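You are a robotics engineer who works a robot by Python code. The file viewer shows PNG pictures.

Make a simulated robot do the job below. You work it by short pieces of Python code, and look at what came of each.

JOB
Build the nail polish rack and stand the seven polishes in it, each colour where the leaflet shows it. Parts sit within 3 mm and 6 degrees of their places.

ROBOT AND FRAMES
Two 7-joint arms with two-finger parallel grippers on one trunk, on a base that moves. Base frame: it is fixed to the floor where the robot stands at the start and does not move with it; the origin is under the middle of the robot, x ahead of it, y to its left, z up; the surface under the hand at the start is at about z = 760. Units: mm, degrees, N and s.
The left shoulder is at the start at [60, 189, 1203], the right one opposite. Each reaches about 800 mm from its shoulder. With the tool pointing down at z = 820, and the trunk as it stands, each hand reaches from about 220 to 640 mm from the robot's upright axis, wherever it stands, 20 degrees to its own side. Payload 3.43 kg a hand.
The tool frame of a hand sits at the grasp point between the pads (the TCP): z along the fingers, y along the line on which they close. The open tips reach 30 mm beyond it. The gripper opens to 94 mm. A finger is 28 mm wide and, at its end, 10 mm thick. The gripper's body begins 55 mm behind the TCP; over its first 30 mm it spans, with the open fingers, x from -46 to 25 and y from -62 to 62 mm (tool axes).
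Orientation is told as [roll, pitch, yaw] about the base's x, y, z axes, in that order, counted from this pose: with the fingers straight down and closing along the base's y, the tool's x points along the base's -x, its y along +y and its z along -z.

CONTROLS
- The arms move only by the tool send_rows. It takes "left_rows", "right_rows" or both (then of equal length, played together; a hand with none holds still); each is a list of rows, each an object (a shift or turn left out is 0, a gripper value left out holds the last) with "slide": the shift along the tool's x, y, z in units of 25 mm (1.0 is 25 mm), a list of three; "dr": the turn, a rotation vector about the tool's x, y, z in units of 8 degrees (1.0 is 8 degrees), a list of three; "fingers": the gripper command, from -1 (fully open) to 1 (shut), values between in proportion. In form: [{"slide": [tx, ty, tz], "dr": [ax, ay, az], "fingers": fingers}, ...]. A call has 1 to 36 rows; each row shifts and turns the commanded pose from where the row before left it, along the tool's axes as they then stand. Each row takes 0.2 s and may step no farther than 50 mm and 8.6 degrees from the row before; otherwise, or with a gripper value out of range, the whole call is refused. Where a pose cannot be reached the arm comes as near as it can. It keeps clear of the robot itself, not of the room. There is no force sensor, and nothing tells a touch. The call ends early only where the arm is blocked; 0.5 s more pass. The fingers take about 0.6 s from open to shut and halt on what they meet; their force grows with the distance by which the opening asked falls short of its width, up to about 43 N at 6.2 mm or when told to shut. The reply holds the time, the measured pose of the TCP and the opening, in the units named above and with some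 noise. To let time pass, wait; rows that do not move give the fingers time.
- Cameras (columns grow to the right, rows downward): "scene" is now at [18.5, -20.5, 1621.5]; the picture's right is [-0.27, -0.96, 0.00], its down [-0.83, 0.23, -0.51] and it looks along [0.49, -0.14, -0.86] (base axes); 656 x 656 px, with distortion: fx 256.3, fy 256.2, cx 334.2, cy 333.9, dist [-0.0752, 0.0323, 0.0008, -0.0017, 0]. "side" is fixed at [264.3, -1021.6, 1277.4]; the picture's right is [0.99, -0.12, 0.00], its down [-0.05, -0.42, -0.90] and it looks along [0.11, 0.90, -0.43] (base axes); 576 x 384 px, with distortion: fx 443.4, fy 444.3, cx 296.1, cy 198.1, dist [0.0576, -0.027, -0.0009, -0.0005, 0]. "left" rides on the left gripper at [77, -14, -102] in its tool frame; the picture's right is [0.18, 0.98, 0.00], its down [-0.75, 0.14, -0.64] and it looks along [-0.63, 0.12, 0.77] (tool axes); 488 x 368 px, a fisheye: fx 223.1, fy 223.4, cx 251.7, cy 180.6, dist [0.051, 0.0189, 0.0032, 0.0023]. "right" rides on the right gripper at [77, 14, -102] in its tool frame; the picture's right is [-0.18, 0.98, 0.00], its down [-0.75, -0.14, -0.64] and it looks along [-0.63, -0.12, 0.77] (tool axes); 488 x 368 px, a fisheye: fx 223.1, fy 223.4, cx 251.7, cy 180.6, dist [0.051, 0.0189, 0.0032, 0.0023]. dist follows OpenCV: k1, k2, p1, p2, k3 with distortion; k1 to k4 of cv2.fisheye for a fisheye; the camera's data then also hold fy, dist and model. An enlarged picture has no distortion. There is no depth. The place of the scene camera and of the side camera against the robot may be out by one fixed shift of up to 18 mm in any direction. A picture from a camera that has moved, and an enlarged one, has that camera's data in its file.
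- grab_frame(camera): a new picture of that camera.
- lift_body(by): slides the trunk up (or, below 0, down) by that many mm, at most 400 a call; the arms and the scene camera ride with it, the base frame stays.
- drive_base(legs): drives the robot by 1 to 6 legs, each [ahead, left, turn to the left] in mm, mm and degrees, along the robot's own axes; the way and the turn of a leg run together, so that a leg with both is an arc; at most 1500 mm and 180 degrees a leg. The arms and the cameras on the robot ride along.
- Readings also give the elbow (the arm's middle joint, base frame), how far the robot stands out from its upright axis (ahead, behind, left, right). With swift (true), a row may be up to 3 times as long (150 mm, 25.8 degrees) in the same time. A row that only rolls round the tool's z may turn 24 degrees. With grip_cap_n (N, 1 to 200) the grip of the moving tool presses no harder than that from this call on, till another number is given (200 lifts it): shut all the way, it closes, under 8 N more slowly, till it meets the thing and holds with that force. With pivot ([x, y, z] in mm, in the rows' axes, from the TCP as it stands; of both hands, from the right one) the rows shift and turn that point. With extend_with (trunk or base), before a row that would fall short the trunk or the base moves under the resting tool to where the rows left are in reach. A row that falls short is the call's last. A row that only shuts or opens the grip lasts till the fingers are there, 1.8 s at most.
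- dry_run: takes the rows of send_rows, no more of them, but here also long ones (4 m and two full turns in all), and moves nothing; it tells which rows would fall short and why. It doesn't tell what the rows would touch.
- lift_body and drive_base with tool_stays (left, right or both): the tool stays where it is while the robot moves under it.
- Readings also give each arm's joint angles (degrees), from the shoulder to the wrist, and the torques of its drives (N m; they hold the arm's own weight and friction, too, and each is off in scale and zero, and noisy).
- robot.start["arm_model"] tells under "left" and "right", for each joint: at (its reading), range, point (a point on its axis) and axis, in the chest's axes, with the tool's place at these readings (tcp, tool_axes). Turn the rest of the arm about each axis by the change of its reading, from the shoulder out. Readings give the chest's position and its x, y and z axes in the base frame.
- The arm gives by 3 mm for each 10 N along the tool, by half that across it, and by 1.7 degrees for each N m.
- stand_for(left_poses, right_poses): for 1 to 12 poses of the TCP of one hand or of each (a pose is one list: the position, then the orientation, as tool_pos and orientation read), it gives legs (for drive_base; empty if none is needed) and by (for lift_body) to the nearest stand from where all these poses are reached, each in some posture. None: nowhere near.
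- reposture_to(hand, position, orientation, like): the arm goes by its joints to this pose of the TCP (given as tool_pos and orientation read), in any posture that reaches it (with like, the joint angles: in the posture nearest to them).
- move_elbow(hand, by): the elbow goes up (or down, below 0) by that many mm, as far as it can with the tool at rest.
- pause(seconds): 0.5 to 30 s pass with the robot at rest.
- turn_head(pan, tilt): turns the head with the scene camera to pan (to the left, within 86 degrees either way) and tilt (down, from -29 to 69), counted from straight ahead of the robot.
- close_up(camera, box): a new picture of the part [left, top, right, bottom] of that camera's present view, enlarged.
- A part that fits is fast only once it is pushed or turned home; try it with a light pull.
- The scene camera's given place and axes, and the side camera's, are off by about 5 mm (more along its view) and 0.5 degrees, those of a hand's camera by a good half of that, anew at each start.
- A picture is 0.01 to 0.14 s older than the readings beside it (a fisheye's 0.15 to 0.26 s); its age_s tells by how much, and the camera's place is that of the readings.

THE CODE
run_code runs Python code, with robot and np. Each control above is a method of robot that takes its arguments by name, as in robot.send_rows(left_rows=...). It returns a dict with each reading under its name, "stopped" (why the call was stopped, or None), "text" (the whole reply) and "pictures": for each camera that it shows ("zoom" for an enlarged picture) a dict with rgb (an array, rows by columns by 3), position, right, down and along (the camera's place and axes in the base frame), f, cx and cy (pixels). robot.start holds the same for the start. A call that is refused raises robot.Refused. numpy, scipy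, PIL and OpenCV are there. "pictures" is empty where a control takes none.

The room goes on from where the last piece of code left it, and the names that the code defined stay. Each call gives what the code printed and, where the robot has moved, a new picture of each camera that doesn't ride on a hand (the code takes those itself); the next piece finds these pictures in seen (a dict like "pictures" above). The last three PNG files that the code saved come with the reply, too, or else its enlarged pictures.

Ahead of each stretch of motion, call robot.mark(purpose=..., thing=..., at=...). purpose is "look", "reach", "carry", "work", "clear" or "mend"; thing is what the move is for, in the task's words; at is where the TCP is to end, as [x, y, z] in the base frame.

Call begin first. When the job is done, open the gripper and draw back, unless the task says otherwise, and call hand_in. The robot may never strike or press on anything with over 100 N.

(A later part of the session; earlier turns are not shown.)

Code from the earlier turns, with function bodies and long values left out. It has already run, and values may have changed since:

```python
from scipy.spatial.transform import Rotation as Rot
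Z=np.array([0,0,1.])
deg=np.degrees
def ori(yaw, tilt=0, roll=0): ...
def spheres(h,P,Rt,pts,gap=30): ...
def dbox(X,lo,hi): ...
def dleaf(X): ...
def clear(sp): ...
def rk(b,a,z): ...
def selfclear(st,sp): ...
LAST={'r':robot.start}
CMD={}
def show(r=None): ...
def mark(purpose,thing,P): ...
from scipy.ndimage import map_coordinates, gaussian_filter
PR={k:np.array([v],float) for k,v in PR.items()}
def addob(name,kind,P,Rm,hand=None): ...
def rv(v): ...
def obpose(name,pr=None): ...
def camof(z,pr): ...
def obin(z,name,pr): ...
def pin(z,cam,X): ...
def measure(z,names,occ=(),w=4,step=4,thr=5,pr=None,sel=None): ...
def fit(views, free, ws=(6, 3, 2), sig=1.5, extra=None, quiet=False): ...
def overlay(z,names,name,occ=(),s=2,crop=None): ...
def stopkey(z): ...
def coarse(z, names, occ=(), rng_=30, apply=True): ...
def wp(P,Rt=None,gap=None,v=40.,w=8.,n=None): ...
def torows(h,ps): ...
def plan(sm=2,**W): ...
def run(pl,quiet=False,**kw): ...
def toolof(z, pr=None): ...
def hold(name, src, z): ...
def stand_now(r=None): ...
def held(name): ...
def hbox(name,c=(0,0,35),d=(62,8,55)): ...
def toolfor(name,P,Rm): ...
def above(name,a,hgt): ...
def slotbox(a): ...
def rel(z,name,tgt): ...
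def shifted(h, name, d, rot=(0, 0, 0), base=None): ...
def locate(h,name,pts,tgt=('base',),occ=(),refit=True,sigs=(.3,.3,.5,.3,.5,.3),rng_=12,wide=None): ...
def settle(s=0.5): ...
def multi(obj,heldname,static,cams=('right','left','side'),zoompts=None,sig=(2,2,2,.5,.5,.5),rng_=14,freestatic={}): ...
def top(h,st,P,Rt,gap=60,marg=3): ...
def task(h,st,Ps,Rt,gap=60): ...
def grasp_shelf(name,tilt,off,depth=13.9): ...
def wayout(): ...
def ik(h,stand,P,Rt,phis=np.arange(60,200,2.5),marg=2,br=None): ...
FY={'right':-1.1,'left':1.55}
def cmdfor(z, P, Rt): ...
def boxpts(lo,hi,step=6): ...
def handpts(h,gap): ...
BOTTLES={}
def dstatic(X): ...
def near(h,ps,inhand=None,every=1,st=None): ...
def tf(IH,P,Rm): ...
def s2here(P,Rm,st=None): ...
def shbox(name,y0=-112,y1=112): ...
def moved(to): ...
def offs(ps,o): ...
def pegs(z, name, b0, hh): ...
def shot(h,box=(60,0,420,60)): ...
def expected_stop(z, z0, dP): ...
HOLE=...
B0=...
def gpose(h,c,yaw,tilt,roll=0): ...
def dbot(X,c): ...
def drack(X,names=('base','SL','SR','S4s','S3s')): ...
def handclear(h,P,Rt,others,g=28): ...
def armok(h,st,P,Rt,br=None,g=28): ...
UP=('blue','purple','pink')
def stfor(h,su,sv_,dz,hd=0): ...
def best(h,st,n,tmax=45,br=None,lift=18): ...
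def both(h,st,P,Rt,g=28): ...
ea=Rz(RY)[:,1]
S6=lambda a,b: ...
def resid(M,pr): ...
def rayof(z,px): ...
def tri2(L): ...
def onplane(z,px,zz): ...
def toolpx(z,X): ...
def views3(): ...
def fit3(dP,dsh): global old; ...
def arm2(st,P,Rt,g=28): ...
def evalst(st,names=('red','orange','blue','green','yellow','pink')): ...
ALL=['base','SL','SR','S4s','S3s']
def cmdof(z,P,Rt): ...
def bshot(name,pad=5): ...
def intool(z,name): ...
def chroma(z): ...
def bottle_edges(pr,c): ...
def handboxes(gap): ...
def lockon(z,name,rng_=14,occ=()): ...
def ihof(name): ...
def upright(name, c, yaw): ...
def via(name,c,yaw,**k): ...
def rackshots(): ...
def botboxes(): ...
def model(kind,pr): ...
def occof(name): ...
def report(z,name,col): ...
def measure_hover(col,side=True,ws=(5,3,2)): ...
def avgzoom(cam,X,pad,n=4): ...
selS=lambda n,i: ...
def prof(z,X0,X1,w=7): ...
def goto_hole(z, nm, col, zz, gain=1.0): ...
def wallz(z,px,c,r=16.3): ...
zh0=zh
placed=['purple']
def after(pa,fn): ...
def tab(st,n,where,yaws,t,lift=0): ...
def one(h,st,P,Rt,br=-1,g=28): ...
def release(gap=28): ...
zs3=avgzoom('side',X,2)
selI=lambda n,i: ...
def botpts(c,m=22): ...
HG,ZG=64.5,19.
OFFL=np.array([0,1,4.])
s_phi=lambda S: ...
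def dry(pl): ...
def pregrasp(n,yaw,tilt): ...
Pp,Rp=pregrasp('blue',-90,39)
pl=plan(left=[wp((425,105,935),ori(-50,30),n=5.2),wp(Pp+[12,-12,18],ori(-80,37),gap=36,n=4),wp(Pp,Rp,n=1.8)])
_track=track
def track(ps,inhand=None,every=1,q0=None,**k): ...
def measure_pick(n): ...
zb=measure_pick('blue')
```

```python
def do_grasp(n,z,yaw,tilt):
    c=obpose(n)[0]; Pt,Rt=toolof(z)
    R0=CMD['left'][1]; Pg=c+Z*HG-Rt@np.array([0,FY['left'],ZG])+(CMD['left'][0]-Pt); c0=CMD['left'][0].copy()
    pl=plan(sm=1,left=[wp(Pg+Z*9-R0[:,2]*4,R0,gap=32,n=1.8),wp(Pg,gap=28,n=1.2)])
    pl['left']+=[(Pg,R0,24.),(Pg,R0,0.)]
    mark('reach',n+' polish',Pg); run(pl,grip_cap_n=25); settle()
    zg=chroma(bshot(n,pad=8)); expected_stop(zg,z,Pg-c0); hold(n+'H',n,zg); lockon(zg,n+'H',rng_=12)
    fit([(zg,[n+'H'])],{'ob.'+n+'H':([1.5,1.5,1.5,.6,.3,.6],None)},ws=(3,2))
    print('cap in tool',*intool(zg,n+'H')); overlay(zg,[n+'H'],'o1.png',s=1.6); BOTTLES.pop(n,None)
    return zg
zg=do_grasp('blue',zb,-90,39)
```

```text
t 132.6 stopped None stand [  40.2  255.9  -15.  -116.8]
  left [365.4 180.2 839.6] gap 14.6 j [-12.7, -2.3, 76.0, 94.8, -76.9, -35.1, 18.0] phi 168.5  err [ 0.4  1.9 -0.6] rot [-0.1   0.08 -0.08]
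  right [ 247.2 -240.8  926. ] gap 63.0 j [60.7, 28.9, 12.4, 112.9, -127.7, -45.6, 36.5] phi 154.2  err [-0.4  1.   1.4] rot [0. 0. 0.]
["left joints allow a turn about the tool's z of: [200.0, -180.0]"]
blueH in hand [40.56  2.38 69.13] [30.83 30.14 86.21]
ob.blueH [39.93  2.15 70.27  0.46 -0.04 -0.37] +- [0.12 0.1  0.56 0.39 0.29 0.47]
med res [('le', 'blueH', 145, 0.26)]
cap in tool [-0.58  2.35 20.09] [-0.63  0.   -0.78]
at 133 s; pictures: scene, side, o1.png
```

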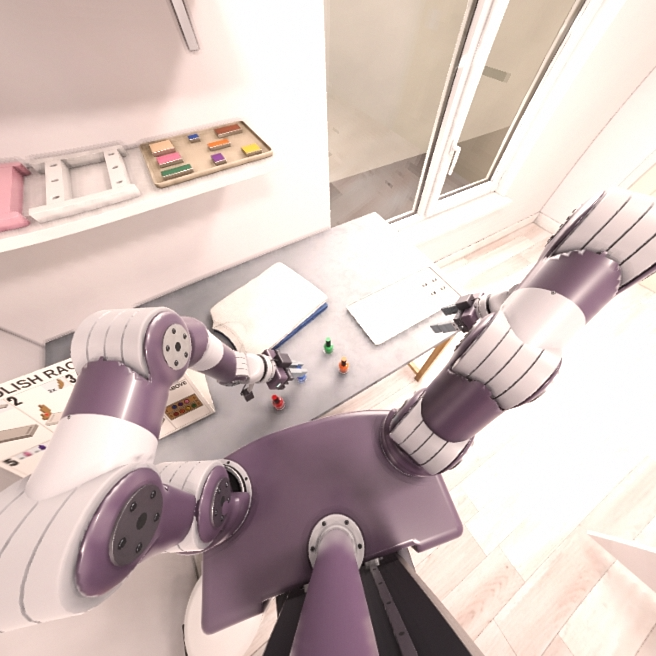

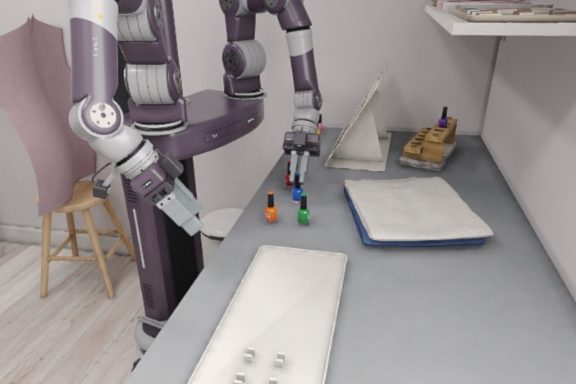

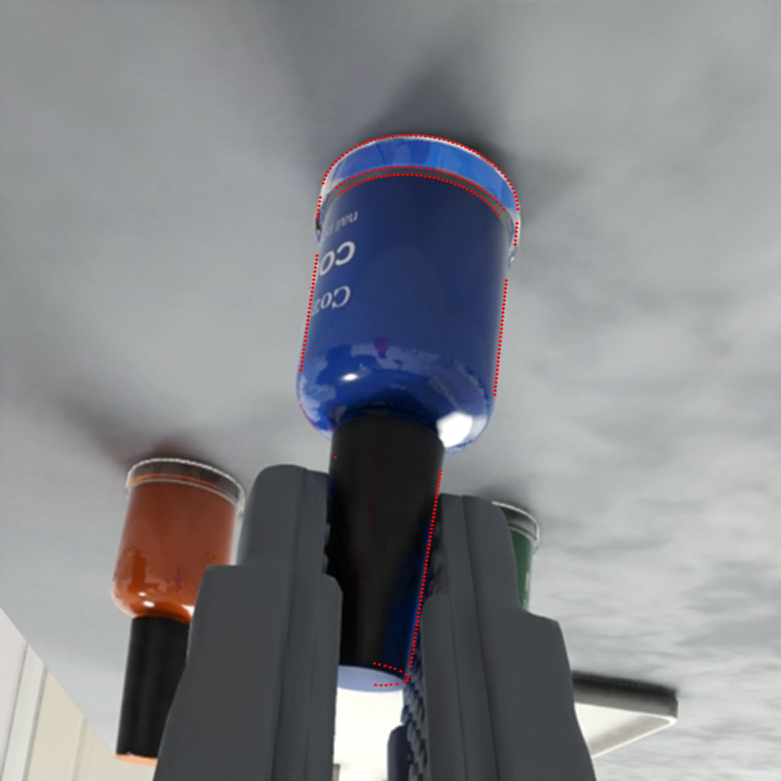

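```python
nm='blueH'; OFFL=np.array([0,1,4.])
up=lambda b,a,z:np.r_[rk(b,a,0)[:2],z]
W=[wp(CMD['left'][0]+[2,-2,28],n=1.6),via(nm,(440,190,850),-58,n=4.4),via(nm,(620,290,885),-14,n=6),via(nm,(705,420,897),30,n=6),via(nm,up(-7,-60,899),40,n=3.5),via(nm,up(-7,12,899),38,n=2.5),via(nm,up(12,42,895),22,n=2.5),via(nm,HOLE['blue']+Z*30,3,n=2.7),via(nm,HOLE['blue']+Z*17,1,n=1.5)]
pl=plan(left=W); track(pl['left'],ihof(nm)); dry(pl)
```

```text
0 [365 178 845] hand red 35 lf 115 | bot red 79 lf 245 cl 81 z 761 | phi 172/159-189 j[-13 -72 -36  12] dq 10 sh 238 lf 120 wl 387 sf 94
1 [367 177 857] hand red 44 lf 119 | bot red 80 lf 246 cl 80 z 773 | phi 174/159-187 j[-13 -69 -36   9] dq 10 sh 245 lf 124 wl 387 sf 96
2 [374 179 874] hand red 56 lf 125 | bot red 82 lf 244 cl 72 z 789 | phi 175/158-184 j[-13 -64 -37   7] dq 10 sh 253 lf 130 wl 387 sf 100
3 [387 184 889] hand red 67 lf 132 | bot red 86 lf 239 cl 58 z 804 | phi 176/158-182 j[-12 -57 -37   5] dq 11 sh 260 lf 135 wl 387 sf 101
4 [401 189 903] hand red 78 lf 140 | bot red 94 lf 232 cl 45 z 819 | phi 176/158-179 j[-12 -49 -36   5] dq 10 sh 270 lf 142 wl 387 sf 99
5 [416 195 918] hand red 90 lf 142 | bot red 105 lf 225 cl 41 z 834 | phi 175/156-176 j[-12 -43 -35   5] dq 11 sh 278 lf 150 wl 386 sf 98
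6 [434 203 931] hand red 101 lf 135 | bot red 118 lf 216 cl 45 z 846 | phi 172/155-172 j[-12 -38 -32   8] dq 4 sh 262 lf 142 wl 381 sf 102
7 [458 215 939] hand red 110 lf 123 | bot red 136 lf 203 cl 53 z 855 | phi 169/152-169 j[-10 -34 -29   9] dq 3 sh 243 lf 128 wl 380 sf 113
8 [487 230 945] hand red 121 lf 106 | bot red 160 lf 186 cl 59 z 861 | phi 166/149-166 j[ -8 -30 -26  11] dq 3 sh 223 lf 110 wl 381 sf 130
9 [516 245 951] hand red 134 lf 90 | bot red 187 lf 170 cl 64 z 866 | phi 163/145-163 j[ -6 -26 -23  11] dq 9 sh 203 lf 93 wl 369 sf 149
10 [545 260 957] hand red 150 lf 75 | bot red 216 lf 153 cl 70 z 872 | phi 159/141-159 j[ -4 -20 -19  11] dq 8 sh 184 lf 78 wl 340 sf 170
11 [574 275 962] hand red 168 lf 63 | bot S3s 230 lf 139 cl 76 z 878 | phi 155/136-155 j[ -3 -10 -14   7] dq 9 sh 165 lf 65 wl 312 sf 187
12 [600 291 967] hand red 188 lf 53 | bot S3s 203 lf 128 cl 81 z 883 | phi 152/130-152 j[ -2   7 -11  -6] dq 17 sh 150 lf 55 wl 287 sf 191
13 [619 309 970] hand S3s 191 lf 43 | bot S3s 178 lf 118 cl 84 z 886 | phi 149/125-149 j[ -1  35  -9 -28] dq 27 sh 140 lf 46 wl 270 sf 190
14 [634 329 972] hand S3s 169 lf 34 | bot S3s 153 lf 110 cl 86 z 888 | phi 147/121-147 j[  0  61 -10 -50] dq 26 sh 133 lf 38 wl 257 sf 191
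15 [649 349 974] hand S3s 149 lf 27 | bot S3s 129 lf 106 cl 88 z 890 | phi 145/119-145 j[  2  81 -13 -65] dq 19 sh 118 lf 33 wl 241 sf 193
16 [663 369 976] hand S3s 130 lf 27 | bot S3s 106 lf 107 cl 90 z 892 | phi 142/116-142 j[  3  97 -17 -77] dq 16 sh 101 lf 33 wl 225 sf 193
17 [678 389 978] hand S3s 114 lf 32 | bot S3s 83 lf 114 cl 94 z 894 | phi 140/112-140 j[  4 106 -21 -80] dq 13 sh 82 lf 39 wl 209 sf 198
18 [690 412 980] hand S3s 98 lf 39 | bot S3s 60 lf 122 cl 104 z 896 | phi 137/108-137 j[  6 114 -25 -85] dq 9 sh 66 lf 47 wl 196 sf 198
19 [695 443 981] hand S3s 84 lf 44 | bot S3s 37 lf 126 cl 121 z 897 | phi 136/106-136 j[  9 116 -26 -86] dq 4 sh 56 lf 51 wl 190 sf 199
20 [696 479 982] hand SR 77 lf 37 | bot SR 26 lf 126 cl 147 z 898 | phi 135/105-135 j[ 13 117 -26 -89] dq 8 sh 52 lf 34 wl 189 sf 195
21 [697 516 982] hand purple 71 lf 21 | bot SR 29 lf 125 cl 177 z 898 | phi 135/105-135 j[ 17 117 -25 -90] dq 15 sh 48 lf 27 wl 188 sf 197
22 [701 548 983] hand purple 52 lf 26 | bot S3s 33 lf 128 cl 206 z 898 | phi 133/105-133 j[ 21 121 -24 -96] dq 15 sh 43 lf 32 wl 184 sf 194
23 [708 577 983] hand purple 36 lf 31 | bot purple 15 lf 134 cl 232 z 898 | phi 132/105-132 j[  24  124  -22 -102] dq 9 sh 38 lf 38 wl 177 sf 197
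24 [716 602 982] hand purple 24 lf 36 | bot purple 8 lf 141 cl 254 z 898 | phi 130/104-130 j[  27  131  -21 -113] dq 10 sh 34 lf 42 wl 169 sf 196
25 [725 619 982] hand purple 19 lf 37 | bot purple 8 lf 150 cl 269 z 897 | phi 128/104-128 j[  30  141  -18 -129] dq 15 sh 32 lf 44 wl 161 sf 194
26 [734 629 980] hand purple 17 lf 38 | bot purple 10 lf 160 cl 277 z 896 | phi 127/104-127 j[  32  157  -16 -151] dq 22 sh 32 lf 44 wl 152 sf 196
27 [743 636 978] hand purple 18 lf 38 | bot purple 12 lf 168 cl 281 z 893 | phi 126/103-126 j[35 -2 15  2] dq 159 sh 32 lf 44 wl 144 sf 199
28 [750 639 975] hand purple 17 lf 40 | bot purple 13 lf 176 cl 282 z 890 | phi 124/103-124 j[ 36  16  18 -21] dq 23 sh 32 lf 45 wl 138 sf 197
29 [756 640 971] hand purple 16 lf 43 | bot purple 14 lf 182 cl 280 z 886 | phi 123/103-123 j[ 38  28  21 -39] dq 17 sh 34 lf 46 wl 133 sf 199
30 [760 640 965] hand purple 16 lf 46 | bot purple 14 lf 184 cl 278 z 880 | phi 122/103-122 j[ 39  32  24 -47] dq 8 sh 37 lf 48 wl 131 sf 199
31 [760 641 959] hand purple 12 lf 46 | bot S3s 9 lf 183 cl 276 z 874 | phi 123/103-123 j[ 39  35  24 -51] dq 7 sh 42 lf 48 wl 131 sf 201
32 [760 641 956] hand purple 11 lf 47 | bot S3s 7 lf 183 cl 276 z 872 | phi 123/103-123 j[ 39  36  25 -52] dq 3 sh 45 lf 48 wl 131 sf 201
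33 rows: every row is in reach
at 133 s; pictures: scene, side
```

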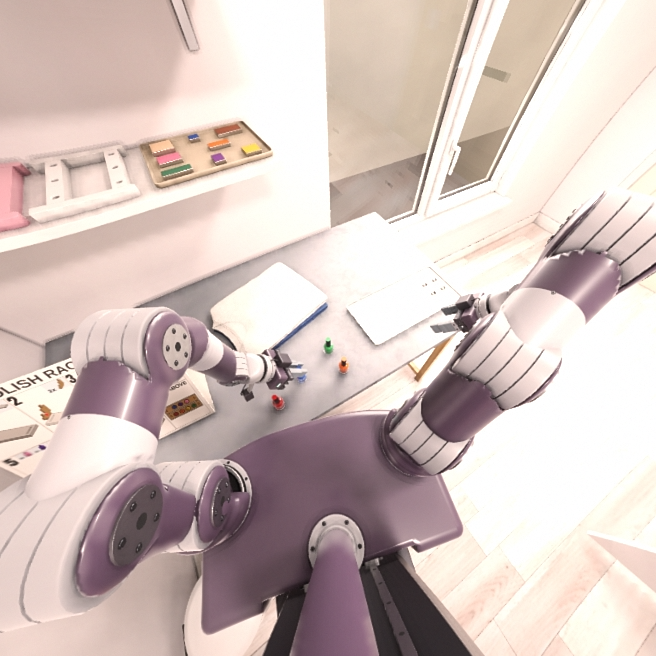

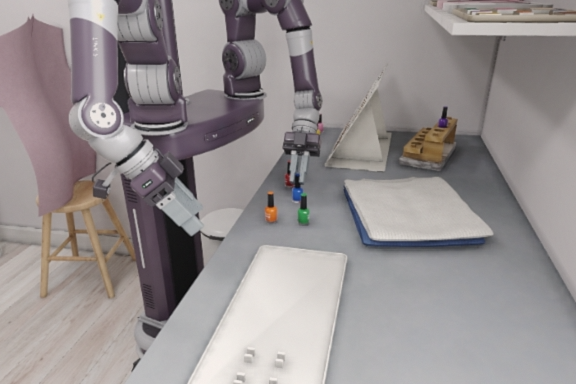

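```python
W1=[wp(CMD['left'][0]+[2,-2,28],n=1.6),via(nm,(450,170,850),-68,n=3.6),via(nm,(640,195,880),-38,n=5.4),via(nm,(700,300,893),2,n=5),via(nm,(712,430,902),40,n=5)]
pl=plan(left=W1); q1=track(pl['left'],ihof(nm)); dry(pl)
```

```text
0 [365 178 845] hand red 35 lf 115 | bot red 79 lf 245 cl 81 z 761 | phi 172/159-189 j[-13 -72 -36  12] dq 10 sh 238 lf 120 wl 387 sf 94
1 [367 177 857] hand red 44 lf 119 | bot red 81 lf 246 cl 80 z 773 | phi 174/159-187 j[-13 -69 -36   9] dq 11 sh 244 lf 124 wl 387 sf 97
2 [377 177 875] hand red 57 lf 124 | bot green 82 lf 246 cl 69 z 791 | phi 175/157-183 j[-13 -65 -37   7] dq 13 sh 252 lf 129 wl 387 sf 103
3 [395 179 893] hand red 71 lf 128 | bot green 82 lf 244 cl 50 z 808 | phi 175/155-179 j[-12 -60 -36   7] dq 16 sh 257 lf 132 wl 387 sf 114
4 [416 180 911] hand red 86 lf 133 | bot green 90 lf 241 cl 37 z 826 | phi 173/153-174 j[-11 -57 -35   9] dq 15 sh 260 lf 136 wl 387 sf 121
5 [438 182 927] hand red 102 lf 136 | bot green 102 lf 238 cl 41 z 842 | phi 169/149-169 j[-11 -56 -32  14] dq 7 sh 252 lf 138 wl 385 sf 131
6 [467 185 937] hand red 117 lf 133 | bot green 119 lf 235 cl 51 z 853 | phi 165/145-165 j[-10 -56 -29  20] dq 9 sh 228 lf 135 wl 386 sf 148
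7 [500 188 943] hand red 132 lf 126 | bot green 143 lf 231 cl 57 z 859 | phi 160/140-160 j[ -9 -59 -25  27] dq 13 sh 204 lf 129 wl 372 sf 170
8 [534 192 948] hand red 150 lf 121 | bot green 171 lf 227 cl 62 z 864 | phi 156/134-156 j[ -7 -61 -21  34] dq 6 sh 181 lf 124 wl 342 sf 186
9 [567 196 954] hand red 171 lf 119 | bot green 201 lf 222 cl 68 z 870 | phi 152/126-152 j[ -7 -64 -18  42] dq 7 sh 160 lf 122 wl 313 sf 190
10 [601 199 959] hand red 194 lf 119 | bot green 232 lf 221 cl 73 z 875 | phi 148/121-148 j[ -6 -70 -14  52] dq 9 sh 138 lf 122 wl 284 sf 194
11 [626 209 964] hand red 211 lf 119 | bot green 260 lf 218 cl 77 z 879 | phi 145/118-145 j[ -5 -74 -10  61] dq 8 sh 121 lf 124 wl 259 sf 196
12 [642 225 967] hand red 221 lf 111 | bot S3s 256 lf 208 cl 81 z 883 | phi 143/116-143 j[ -5 -74  -6  67] dq 11 sh 114 lf 120 wl 244 sf 193
13 [654 243 969] hand S3s 224 lf 100 | bot S3s 233 lf 195 cl 83 z 885 | phi 141/115-142 j[ -4 -96  -1  95] dq 28 sh 109 lf 110 wl 233 sf 189
14 [665 262 972] hand S3s 215 lf 92 | bot S3s 211 lf 184 cl 86 z 888 | phi 141/114-141 j[ -4 -86   4  91] dq 10 sh 102 lf 101 wl 223 sf 195
15 [677 281 974] hand S3s 201 lf 87 | bot S3s 188 lf 175 cl 88 z 890 | phi 140/112-140 j[ -3 -78   8  87] dq 8 sh 93 lf 95 wl 213 sf 198
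16 [685 302 977] hand S3s 181 lf 81 | bot S3s 165 lf 165 cl 90 z 892 | phi 138/110-138 j[ -2 -69  13  84] dq 8 sh 84 lf 88 wl 205 sf 196
17 [691 325 979] hand S3s 161 lf 72 | bot S3s 141 lf 154 cl 92 z 894 | phi 137/108-137 j[ -1 -67  18  87] dq 4 sh 77 lf 79 wl 198 sf 197
18 [694 349 980] hand S3s 142 lf 64 | bot S3s 117 lf 144 cl 94 z 896 | phi 136/106-136 j[  0 -65  22  89] dq 4 sh 70 lf 71 wl 193 sf 198
19 [697 373 982] hand S3s 124 lf 58 | bot S3s 93 lf 137 cl 96 z 898 | phi 135/105-135 j[  1 -63  26  92] dq 4 sh 61 lf 65 wl 189 sf 200
20 [700 397 984] hand S3s 109 lf 55 | bot S3s 71 lf 133 cl 102 z 900 | phi 133/105-133 j[  3 -59  31  93] dq 5 sh 50 lf 62 wl 185 sf 199
21 [703 414 985] hand S3s 100 lf 55 | bot S3s 57 lf 134 cl 110 z 901 | phi 132/104-132 j[  4 -57  34  94] dq 5 sh 42 lf 62 wl 183 sf 202
22 [704 421 986] hand S3s 97 lf 55 | bot S3s 52 lf 134 cl 113 z 901 | phi 131/104-131 j[  4 -56  36  94] dq 5 sh 38 lf 63 wl 182 sf 200
23 rows: every row is in reach
at 133 s; pictures: scene, side
```

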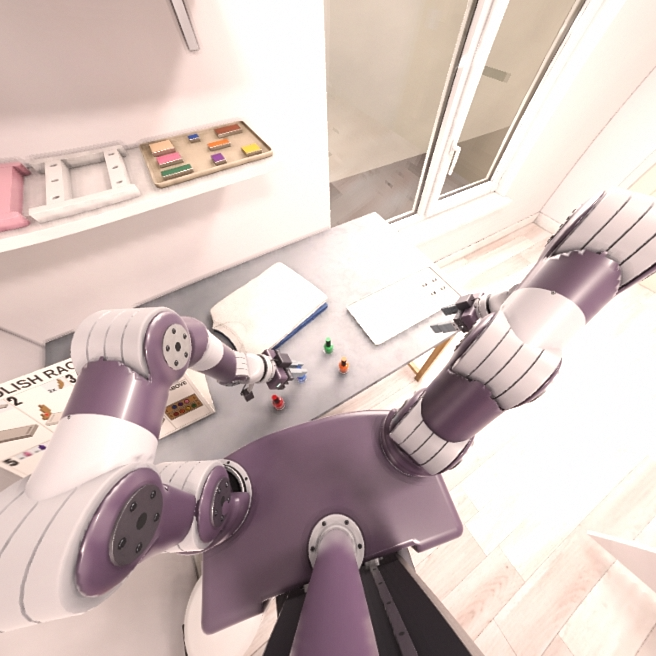

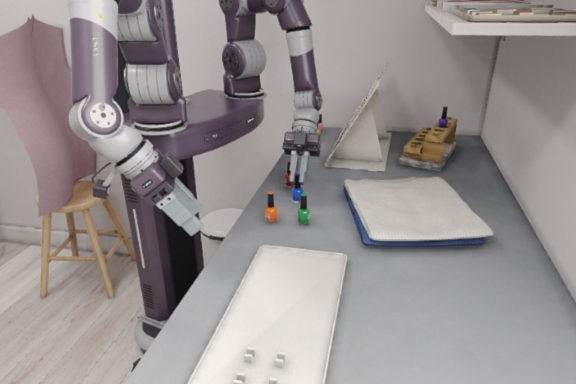

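```python
mark('carry','blue polish',upright(nm,HOLE['blue'],1)[0]+OFFL)
run(pl); settle()
zk=shot('left',(230,20,470,200)); stopkey(zk); oc=[occof(nm),occof('purple')]
print(coarse(zk,ALL,oc,rng_=14))
fit([(zk,ALL,oc)],{stopkey(zk):(S6(5,.4),0)},ws=(5,3,2))
print('cmd - tool',CMD['left'][0]-toolof(zk)[0], deg(Rot.from_matrix(toolof(zk)[1]@CMD['left'][1].T).as_rotvec()))
overlay(zk,ALL+['purple'],'o1.png',occ=oc[:1],s=1.8)
zh=chroma(bshot(nm,pad=6)); zh['tools']={'left':zh['tools']['left']}
fit([(zh,[nm])],{'ob.'+nm:([1.,1.,1.,.5,.2,.5],None)},ws=(3,2)); overlay(zh,[nm],'o2.png',s=2)
```

```text
t 138.2 stopped None stand [  40.9  256.2  -15.  -116. ]
  left [704.3 421.5 982.2] gap 14.6 j [4.6, 38.3, 8.5, 84.7, -56.2, 35.5, 93.9] phi 131.5  err [ 0.8  0.7 -3.6] rot [-0.1   0.19  0.07]
  right [ 247.4 -240.6  926.1] gap 63.0 j [60.8, 27.9, 14.4, 111.7, -127.7, -45.7, 36.5] phi 154.0  err [-0.1  1.2  1.5] rot [-0.04  0.09  0.  ]
["left joints allow a turn about the tool's z of: [260.0, -80.0]"]
((np.float64(124.26334545969061), 0, 0), array([0., 0., 0.]))
med res [('le', 'base', 168, 0.23), ('le', 'SL', 15, 0.45), ('le', 'SR', 53, 0.35), ('le', 'S4s', 225, 0.23), ('le', 'S3s', 127, 0.2)]
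cmd - tool [-0.05 -0.3   6.86] [-0.   -0.01  0.09]
ob.blueH [40.07  2.22 69.74  0.28 -0.06 -0.22] +- [0.12 0.09 0.59 0.33 0.2  0.4 ]
med res [('le', 'blueH', 147, 0.29)]
at 139 s; pictures: scene, side, o1.png, o2.png
```

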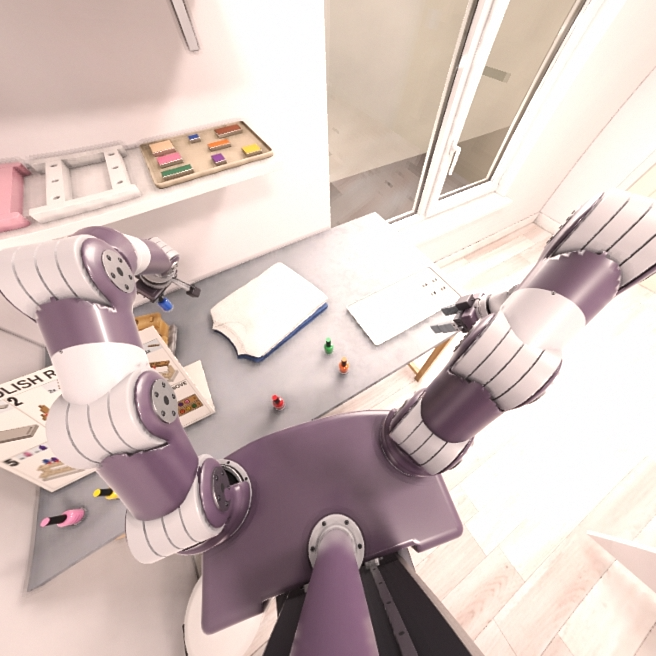

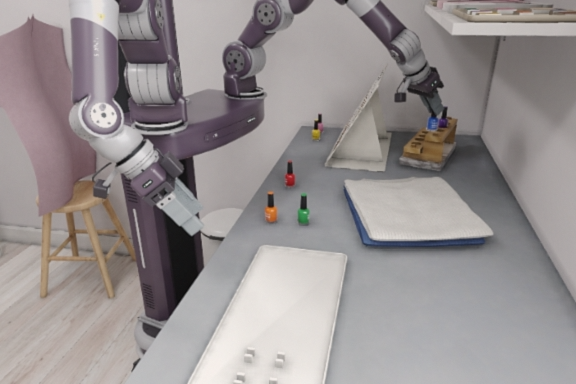

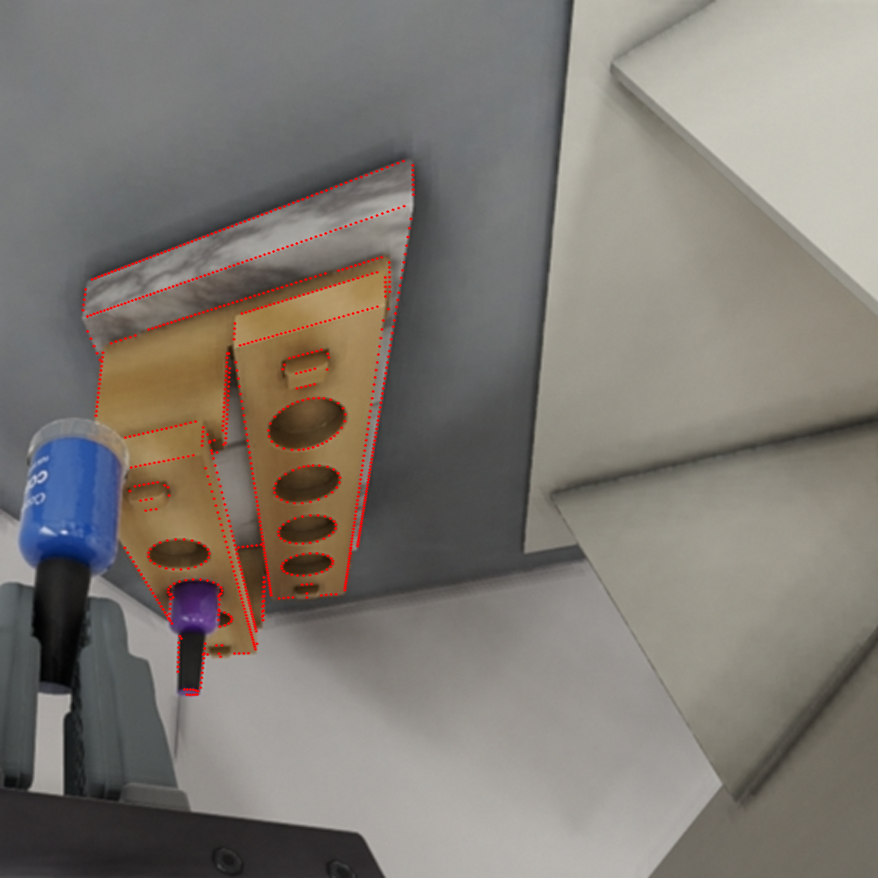

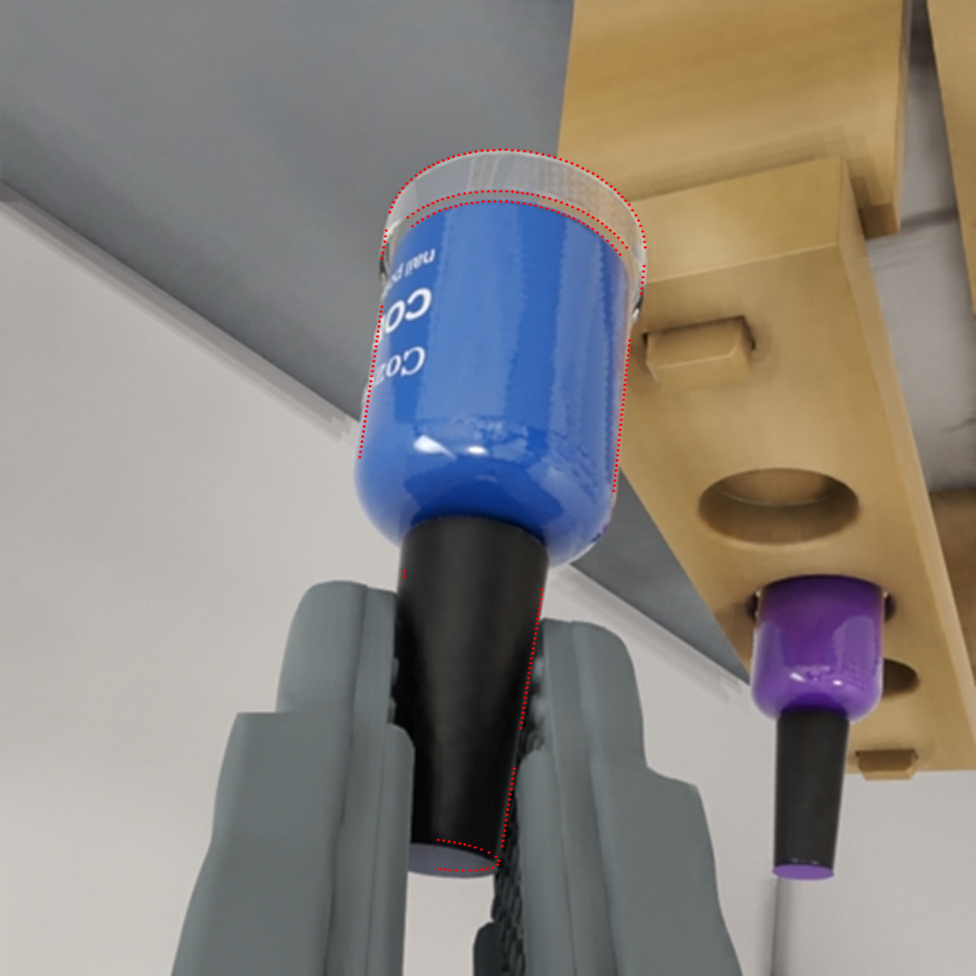

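```python
PR['bcz']=np.array([39.5]); PR['bcr']=np.array([8.1])
_be1=bottle_edges if '_be1' not in globals() else _be1
def bottle_edges(pr,c):
    E=_be1(pr,c); a0=np.arctan2(c[1],c[0]); t=a0+np.radians(np.linspace(-50,50,11)); r,z=pr['bcr'][0],pr['bcz'][0]
    return E+[((r*np.cos(p),r*np.sin(p),z),(r*np.cos(q_),r*np.sin(q_),z)) for p,q_ in zip(t,t[1:])]   # 68..77
_hb=handboxes if '_hb' not in globals() else _hb
NOH=[False]
def handboxes(gap): return [] if NOH[0] else _hb(gap)
disc=[31+k for k in range(24) if abs(-180+15*(k+.5))<=45 or abs(-180+15*(k+.5))>=135]
selH=lambda n,i: i in(2,3) or 4<=i<31 or i in disc or i>=55
def score(z,name,sel):
    M=measure(z,[name],w=1,thr=-1,step=2,sel=sel)[0]; g=np.dstack(z['_g']); p=M['vis']
    P,Rm=obin(z,name,PR); E=model('bot',PR)[0]; idx=[i for i in range(len(E)) if sel(name,i)]
    uv=pin(z,camof(z,PR),E[idx]@Rm.T+P)[0]; m=uv.mean(1); d=uv[:,1]-uv[:,0]; n=np.c_[-d[:,1],d[:,0]]/np.linalg.norm(d,axis=1)[:,None]
    f=lambda Q:np.stack([map_coordinates(a,[Q[:,1],Q[:,0]],order=1) for a in z['_g']],1)
    return np.sqrt(np.linalg.norm(f(m+n)-f(m-n),axis=1)).mean()
def fit_inhand(z,name,sr=.02,rot=(.5,.15,.5),quiet=False,foot=True):
    NOH[0]=True
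    try:
        k='ob.'+name; pc=toolof(z)[1].T@(camof(z,PR)[0]-toolof(z)[0]); p0=PR[k][:3].copy(); ax=obpose(name)[1][:,2]
        near_=pc-p0; near_-=ax*(near_@ax); near_*=15.5/np.linalg.norm(near_); sc=[]
        for s in np.arange(1-sr,1+sr+1e-6,.001):
            PR[k][:3]=pc+(p0+near_-pc)*s-near_; sc.append((score(z,name,lambda n,i:i in disc or i>=68),s))
        s=max(sc)[1]; PR[k][:3]=pc+(p0+near_-pc)*s-near_
        sel=selH if foot else (lambda n,i:i in(2,3) or i in disc or i>=68)
        M=fit([(z,[name],(),sel),(z,[name],(),lambda n,i:i in disc or i>=68)],{k:([1.5,1.5,1.5]+list(rot),None)},ws=(2,2),quiet=quiet)
        return s
    finally: NOH[0]=False
def overlayH(z,names,f,s=2,**k):
    NOH[0]=True
    try: overlay(z,names,f,s=s,**k)
    finally: NOH[0]=False
# calibrate the cap's lower rim on the purple bottle's picture at the hole's rim
NOH[0]=True
fit([(zh0,['purpleH'],(),lambda n,i:i>=68)],{'bcz':([2],None),'bcr':([.3],None)},ws=(6,4,2))
fit([(zh0,['purpleH'],(),lambda n,i:i in disc)],{'bH':([1],None),'bc2':([.3],None)},ws=(3,2))
NOH[0]=False
print(fit_inhand(zh0,'purpleH')); overlayH(zh0,['purpleH'],'o1.png',crop=(300,150,750,900))
print(fit_inhand(zh,nm)); overlayH(zh,[nm],'o2.png',crop=(250,100,750,900))
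```

```text
bcz [38.88] +- [0.27]
bcr [8.1] +- [0.3]
med res [('le', 'purpleH', 9, 0.66)]
bH [75.53] +- [0.13]
bc2 [6.7] +- [0.25]
med res [('le', 'purpleH', 10, 0.13)]
ob.purpleH [36.37  1.07 71.45  0.2  -0.1  -0.15] +- [0.08 0.11 0.21 0.38 0.14 0.44]
med res [('le', 'purpleH', 129, 0.22), ('le', 'purpleH', 19, 0.27)]
1.0
ob.blueH [40.36  2.06 68.1   0.24 -0.1  -0.19] +- [0.07 0.1  0.19 0.38 0.14 0.43]
med res [('le', 'blueH', 147, 0.33), ('le', 'blueH', 19, 0.54)]
0.99
at 139 s; pictures: o1.png, o2.png
```

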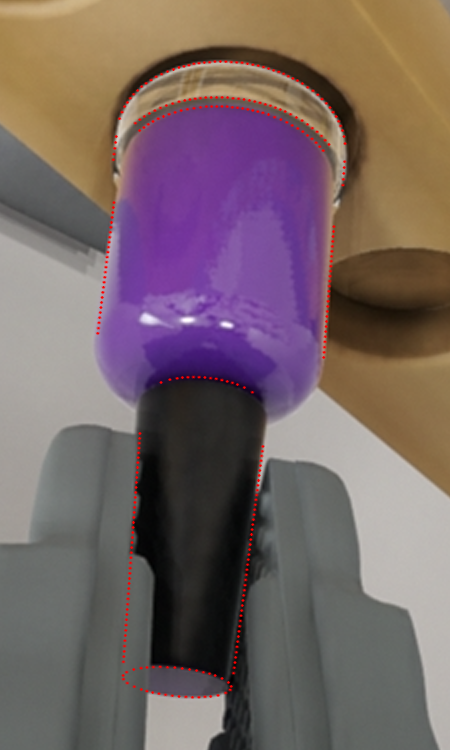

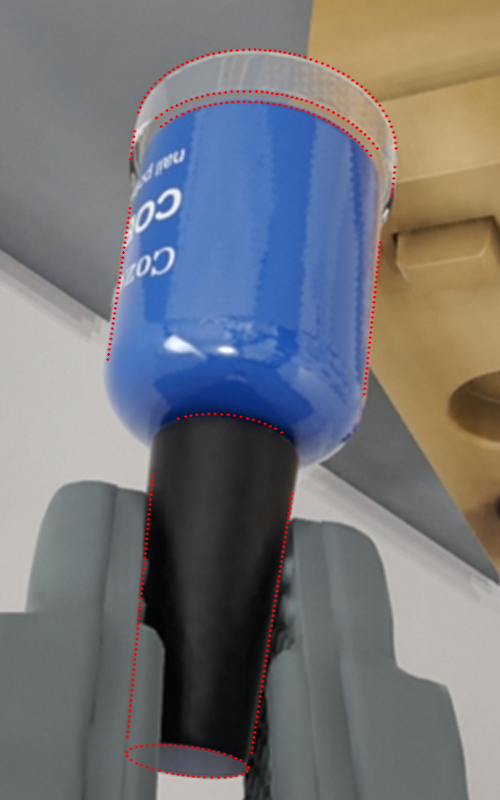

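```python
OFFL=np.array([0,0,6.5])
W2=[via(nm,up(-9,-75,902),47,n=3.2),via(nm,up(-10,-10,903),45,n=2.2),via(nm,up(-5,25,902),38,n=1.6),via(nm,up(14,46,897),22,n=2.2),via(nm,HOLE['blue']+Z*30+ea*1.5,4,n=2.6),via(nm,HOLE['blue']+Z*15,1,n=1.6)]
pl=plan(left=W2); q1=track(pl['left'],ihof(nm)); dry(pl)
```

```text
0 [703 429 986] hand S3s 91 lf 52 | bot S3s 47 lf 132 cl 117 z 900 | phi 132/104-132 j[  5 -57  35  95] dq 9 sh 38 lf 61 wl 183 sf 202
1 [701 453 986] hand SR 83 lf 50 | bot SR 36 lf 129 cl 131 z 901 | phi 132/105-132 j[  8 -57  34  94] dq 6 sh 38 lf 59 wl 184 sf 199
2 [698 485 986] hand SR 77 lf 47 | bot SR 30 lf 125 cl 154 z 901 | phi 133/105-133 j[ 11 -59  33  95] dq 10 sh 38 lf 53 wl 185 sf 200
3 [696 516 987] hand purple 74 lf 39 | bot SR 34 lf 122 cl 180 z 901 | phi 133/105-133 j[ 15 -59  32  93] dq 3 sh 37 lf 41 wl 186 sf 199
4 [699 545 987] hand purple 55 lf 37 | bot S3s 37 lf 125 cl 205 z 902 | phi 132/104-132 j[ 19 -58  30  89] dq 7 sh 34 lf 43 wl 182 sf 197
5 [706 573 988] hand purple 39 lf 41 | bot purple 21 lf 131 cl 229 z 902 | phi 130/104-130 j[ 22 -54  29  82] dq 8 sh 29 lf 47 wl 176 sf 195
6 [714 597 988] hand purple 28 lf 44 | bot purple 13 lf 138 cl 251 z 902 | phi 129/104-129 j[ 25 -51  26  75] dq 7 sh 26 lf 50 wl 170 sf 197
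7 [722 616 987] hand purple 22 lf 44 | bot purple 12 lf 146 cl 268 z 901 | phi 128/103-128 j[ 28 -46  22  64] dq 10 sh 25 lf 50 wl 163 sf 197
8 [731 628 985] hand purple 21 lf 43 | bot purple 14 lf 155 cl 278 z 900 | phi 127/103-127 j[ 31 -35  19  47] dq 16 sh 25 lf 49 wl 155 sf 198
9 [740 636 983] hand purple 21 lf 42 | bot purple 15 lf 165 cl 284 z 898 | phi 126/103-126 j[ 33 -18  16  24] dq 23 sh 26 lf 48 wl 146 sf 199
10 [748 640 980] hand purple 22 lf 43 | bot purple 16 lf 172 cl 285 z 895 | phi 124/103-124 j[35  1 17 -2] dq 25 sh 27 lf 48 wl 139 sf 197
11 [755 641 976] hand purple 20 lf 44 | bot purple 16 lf 178 cl 284 z 891 | phi 123/102-123 j[ 37  17  19 -23] dq 21 sh 29 lf 48 wl 134 sf 197
12 [760 641 971] hand purple 19 lf 46 | bot purple 15 lf 183 cl 281 z 886 | phi 122/102-122 j[ 38  27  23 -38] dq 14 sh 31 lf 49 wl 130 sf 198
13 [762 641 964] hand purple 14 lf 48 | bot S3s 14 lf 184 cl 278 z 879 | phi 122/103-122 j[ 39  32  24 -46] dq 8 sh 36 lf 50 wl 128 sf 200
14 [762 640 958] hand purple 10 lf 49 | bot S3s 7 lf 183 cl 276 z 873 | phi 123/103-123 j[ 39  35  24 -51] dq 6 sh 42 lf 50 wl 129 sf 202
15 [762 640 956] hand purple 10 lf 49 | bot S3s 5 lf 182 cl 275 z 870 | phi 123/104-123 j[ 39  36  25 -52] dq 3 sh 44 lf 50 wl 129 sf 201
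16 rows: every row is in reach
at 139 s; pictures: scene, side
```

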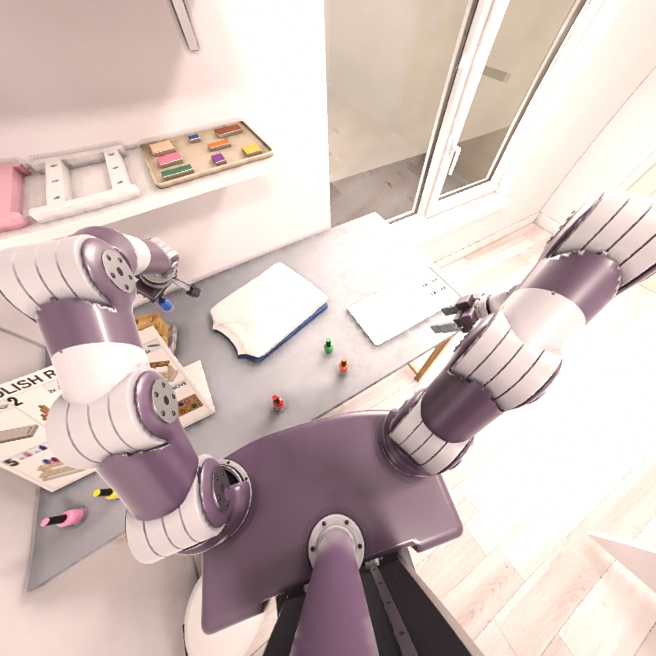

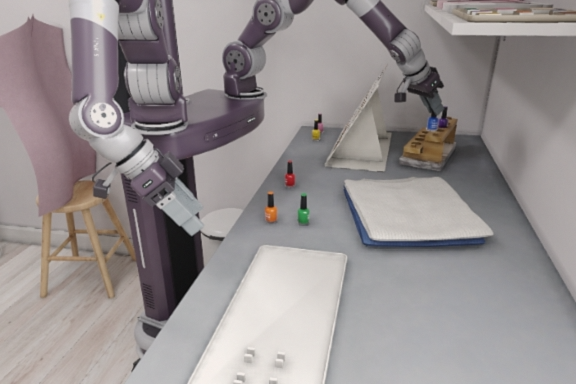

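```python
W2[3]['n']=3.; W2[4]['n']=3.3
pl=plan(left=W2)
run(pl); settle()
def hover(col,z0=None,dP=None,foot=True,wide=(70,0,430,150)):
    nm=col+'H'; zh=chroma(bshot(nm,pad=12)); zk=shot('left',wide); k=stopkey(zh); oc=[occof(nm)]+[occof(p) for p in placed]
    if z0 is not None: expected_stop(zh,z0,dP)
    else: PR[k][:3]=CMD['left'][0]-OFFL-toolof(zh)[0]
    sh='S3s' if col in UP else 'S4s'
    fit([(zk,ALL,oc)],{k:(S6(4,.8),None)},ws=(8,5,3),quiet=True)
    fit([(zk,ALL,oc),(zh,[sh],oc+['S3s'])],{k:(S6(3,.8),None)},ws=(4,3,2))
    if foot: fit_inhand(zh,nm,sr=.008)
    else:
        NOH[0]=True; fit([(zh,[nm],[sh],lambda n,i:i in(2,3) or i in disc or i>=68)],{'ob.'+nm:([.5,.5,.5,.4,.4,.4],None)},ws=(3,2)); NOH[0]=False
    report(zh,nm,col); print('cmd - tool',CMD['left'][0]-toolof(zh)[0]); overlayH(zh,[nm,sh],'o1.png',s=2,occ=oc[1:])
    return zh
def sideview(col,name=None,f='o2.png',z=None):
    X=np.array([HOLE[col]+[x,y,zz] for x in(-35,35) for y in(-20,20) for zz in(-10,95)])
    s=avgzoom('side',X,2); s['tools']={}; chroma(s); expected_stop(s,zs3,np.zeros(3))
    if z is not None: P,Rm=obin(z,name,PR); addob('bw','bot',P,Rm); name='bw'
    overlay(s,[name],f,s=3,crop=(474,200,1314,1100)); return s
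zh=hover('blue'); s_=sideview('blue',nm,z=zh)
```

```text
t 143.2 stopped None stand [  41.1  256.2  -15.  -114.3]
  left [762.8 640.8 953.4] gap 14.6 j [39.1, 57.1, -1.2, 67.6, 37.5, 24.7, -53.0] phi 123.5  err [ 1.   0.5 -2.1] rot [-0.45  0.04 -0.16]
  right [ 248.1 -239.5  925.5] gap 63.0 j [60.7, 27.9, 14.4, 111.7, -127.7, -45.7, 36.6] phi 154.0  err [0.6 2.3 0.9] rot [-0.12  0.06  0.04]
["left joints allow a turn about the tool's z of: [120.0, -220.0]"]
med res [('le', 'base', 84, 0.3), ('le', 'SL', 43, 0.33), ('le', 'SR', 13, 1.01), ('le', 'S4s', 427, 0.33), ('le', 'S3s', 326, 0.27), ('le', 'S3s', 165, 0.28)]
ob.blueH [40.66  2.03 68.03  0.23 -0.1  -0.18] +- [0.08 0.12 0.21 0.4  0.14 0.44]
med res [('le', 'blueH', 116, 0.31), ('le', 'blueH', 16, 0.42)]
blueH foot - hole floor (b,a,z) [-0.97 -2.03 16.85] lean [-0.07  0.38]
cmd - tool [1.18 1.08 4.51]
at 144 s; pictures: scene, side, o1.png, o2.png
```

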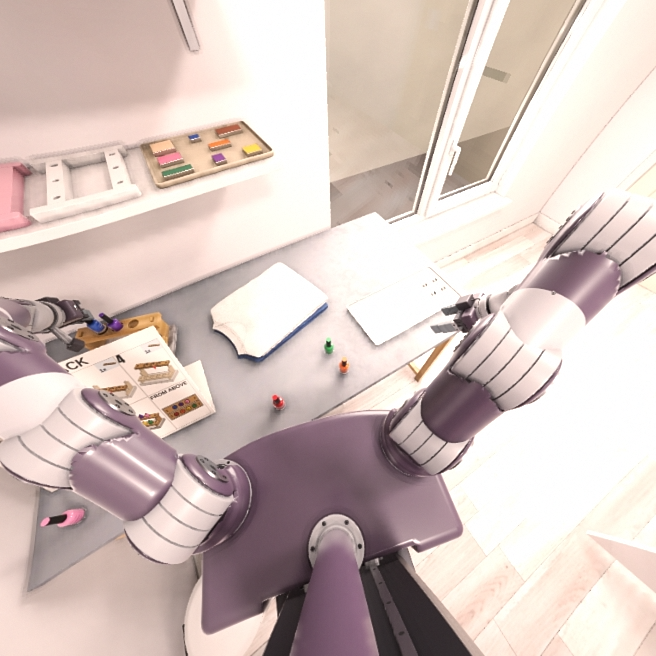

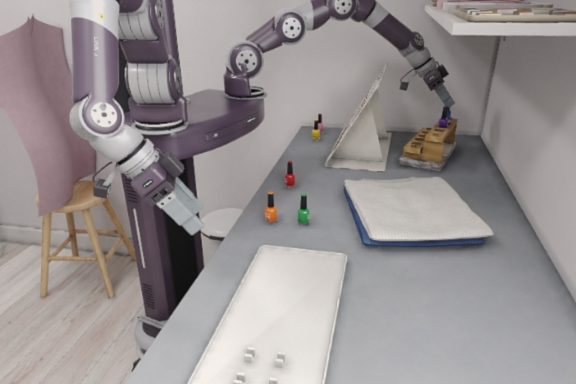

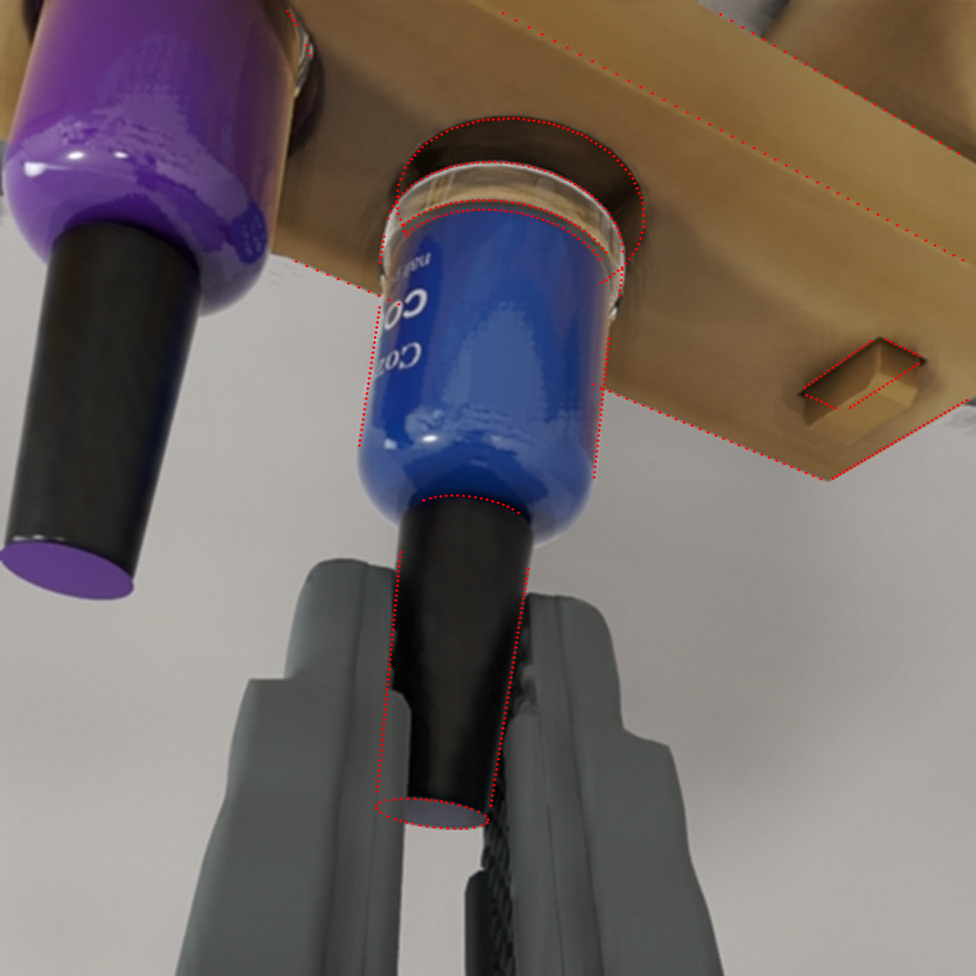

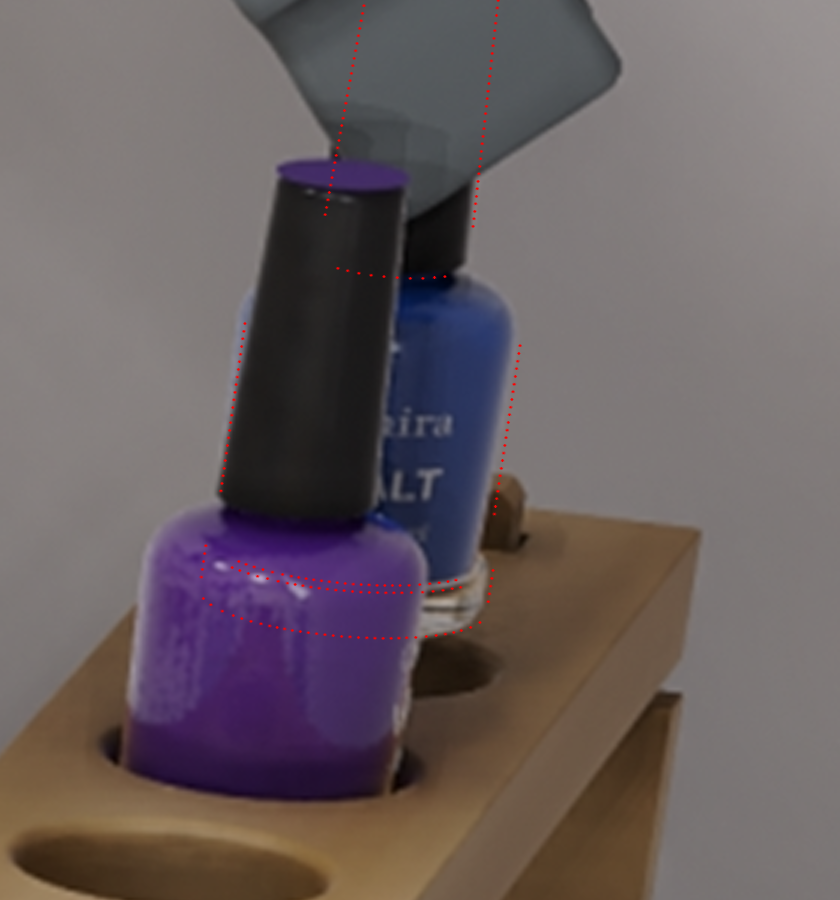

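```python
def sidecheck(s,name,col,items=(('cap',8.05,41,44),('body hi',14.75,24,31),('body lo',14.75,9,20),('foot',15.52,1.5,4)),sides=(-1,1)):
    P,Rm=obpose(name); cam=camof(s,PR); e=np.cross(P-cam[0],Z); e/=np.linalg.norm(e)
    for nm_,r,z0,z1 in items:
        for sg in sides: print(nm_,sg,np.round(prof(s,P+sg*r*e+Rm[:,2]*z0,P+sg*r*e+Rm[:,2]*z1,5).mean(0)).astype(int))
sidecheck(s_,'bw','blue')
print('purple'); sidecheck(s_,'purple','purple',items=(('cap',7.3,55,65),))
```

```text
cap -1 [34 35 36 37 38 38 39 39 39 40 40]
cap 1 [ 27  33  48  78 109 122 123 122 122 122 122]
body hi -1 [124 125 129 134 130 118  94  65  44  35  32]
body hi 1 [ 88  99 113 124 125 122 122 122 122 122 122]
body lo -1 [127 127 128 125 107  77  51  38  31  29  28]
body lo 1 [101 110 102  85  75  75  76  76  77  77  78]
foot -1 [ 93  91  89  88  90  93  94  93  94 101 110]
foot 1 [126 131 127 106  82  74  76  77  77  78  78]
purple
cap -1 [128 129 126 121 105  76  51  38  34  32  31]
cap 1 [27 29 33 45 63 69 57 45 43 43 43]
at 144 s; pictures: none, as the robot has not moved
```

```python
def rescale(z,name,dh):
    # slide the held bottle along the hand camera's ray so that its foot moves dh farther horizontally
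    Pc=camof(z,PR)[0]; P=obin(z,name,PR)[0]; d=(P-Pc)/np.hypot(*(P-Pc)[:2])*dh; PR['ob.'+name][:3]+=toolof(z)[1].T@d
def to_rim(col,zh,gain=0.,zz=11.3):
    nm=col+'H'; Pn,Rn=goto_hole(zh,nm,col,zz,gain); c0=CMD['left'][0].copy()
    mark('carry',col+' polish',Pn-Z*12)
    run(plan(sm=0,left=[wp(Pn+Z*min(1.5,max(0,c0[2]-Pn[2])/2),Rn,n=1),wp(Pn,n=1)]),quiet=True); settle(); show()
    return Pn-c0
rescale(zh,nm,-.5); report(zh,nm,'blue'); keep=PR['ob.'+nm].copy()
dP=to_rim('blue',zh); zh=hover('blue',zh,dP); print(PR['ob.'+nm]-keep); PR['ob.'+nm][:]=keep; report(zh,nm,'blue'); s_=sideview('blue',nm,z=zh)
```

```text
blueH foot - hole floor (b,a,z) [-1.43 -2.22 17.23] lean [-0.07  0.38]
["left joints allow a turn about the tool's z of: [120.0, -220.0]"]
t 145.0 stopped None stand [  41.1  256.3  -15.  -114.3]
  left [764.8 641.9 946.4] gap 14.6 j [39.2, 58.5, -1.3, 66.1, 37.5, 24.9, -53.1] phi 123.3  err [ 1.  -0.2 -3.2] rot [-0.45  0.04 -0.16]
  right [ 248.1 -239.5  925.5] gap 63.0 j [60.7, 27.9, 14.4, 111.7, -127.7, -45.7, 36.6] phi 154.0  err [0.6 2.3 0.9] rot [-0.12  0.06  0.04]
med res [('le', 'base', 78, 0.37), ('le', 'SL', 48, 0.49), ('le', 'SR', 9, 1.03), ('le', 'S4s', 432, 0.34), ('le', 'S3s', 309, 0.27), ('le', 'S3s', 157, 0.29)]
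ob.blueH [40.64  2.03 68.    0.29 -0.1  -0.23] +- [0.08 0.11 0.21 0.4  0.14 0.43]
med res [('le', 'blueH', 117, 0.25), ('le', 'blueH', 16, 0.37)]
blueH foot - hole floor (b,a,z) [ 1.21  0.99 10.22] lean [-0.11  0.48]
cmd - tool [0.24 0.48 5.23]
[-0.16  0.05  0.59  0.06  0.   -0.05]
blueH foot - hole floor (b,a,z) [ 0.75  0.8  10.57] lean [-0.08  0.4 ]
at 145 s; pictures: scene, side, o1.png, o2.png
```

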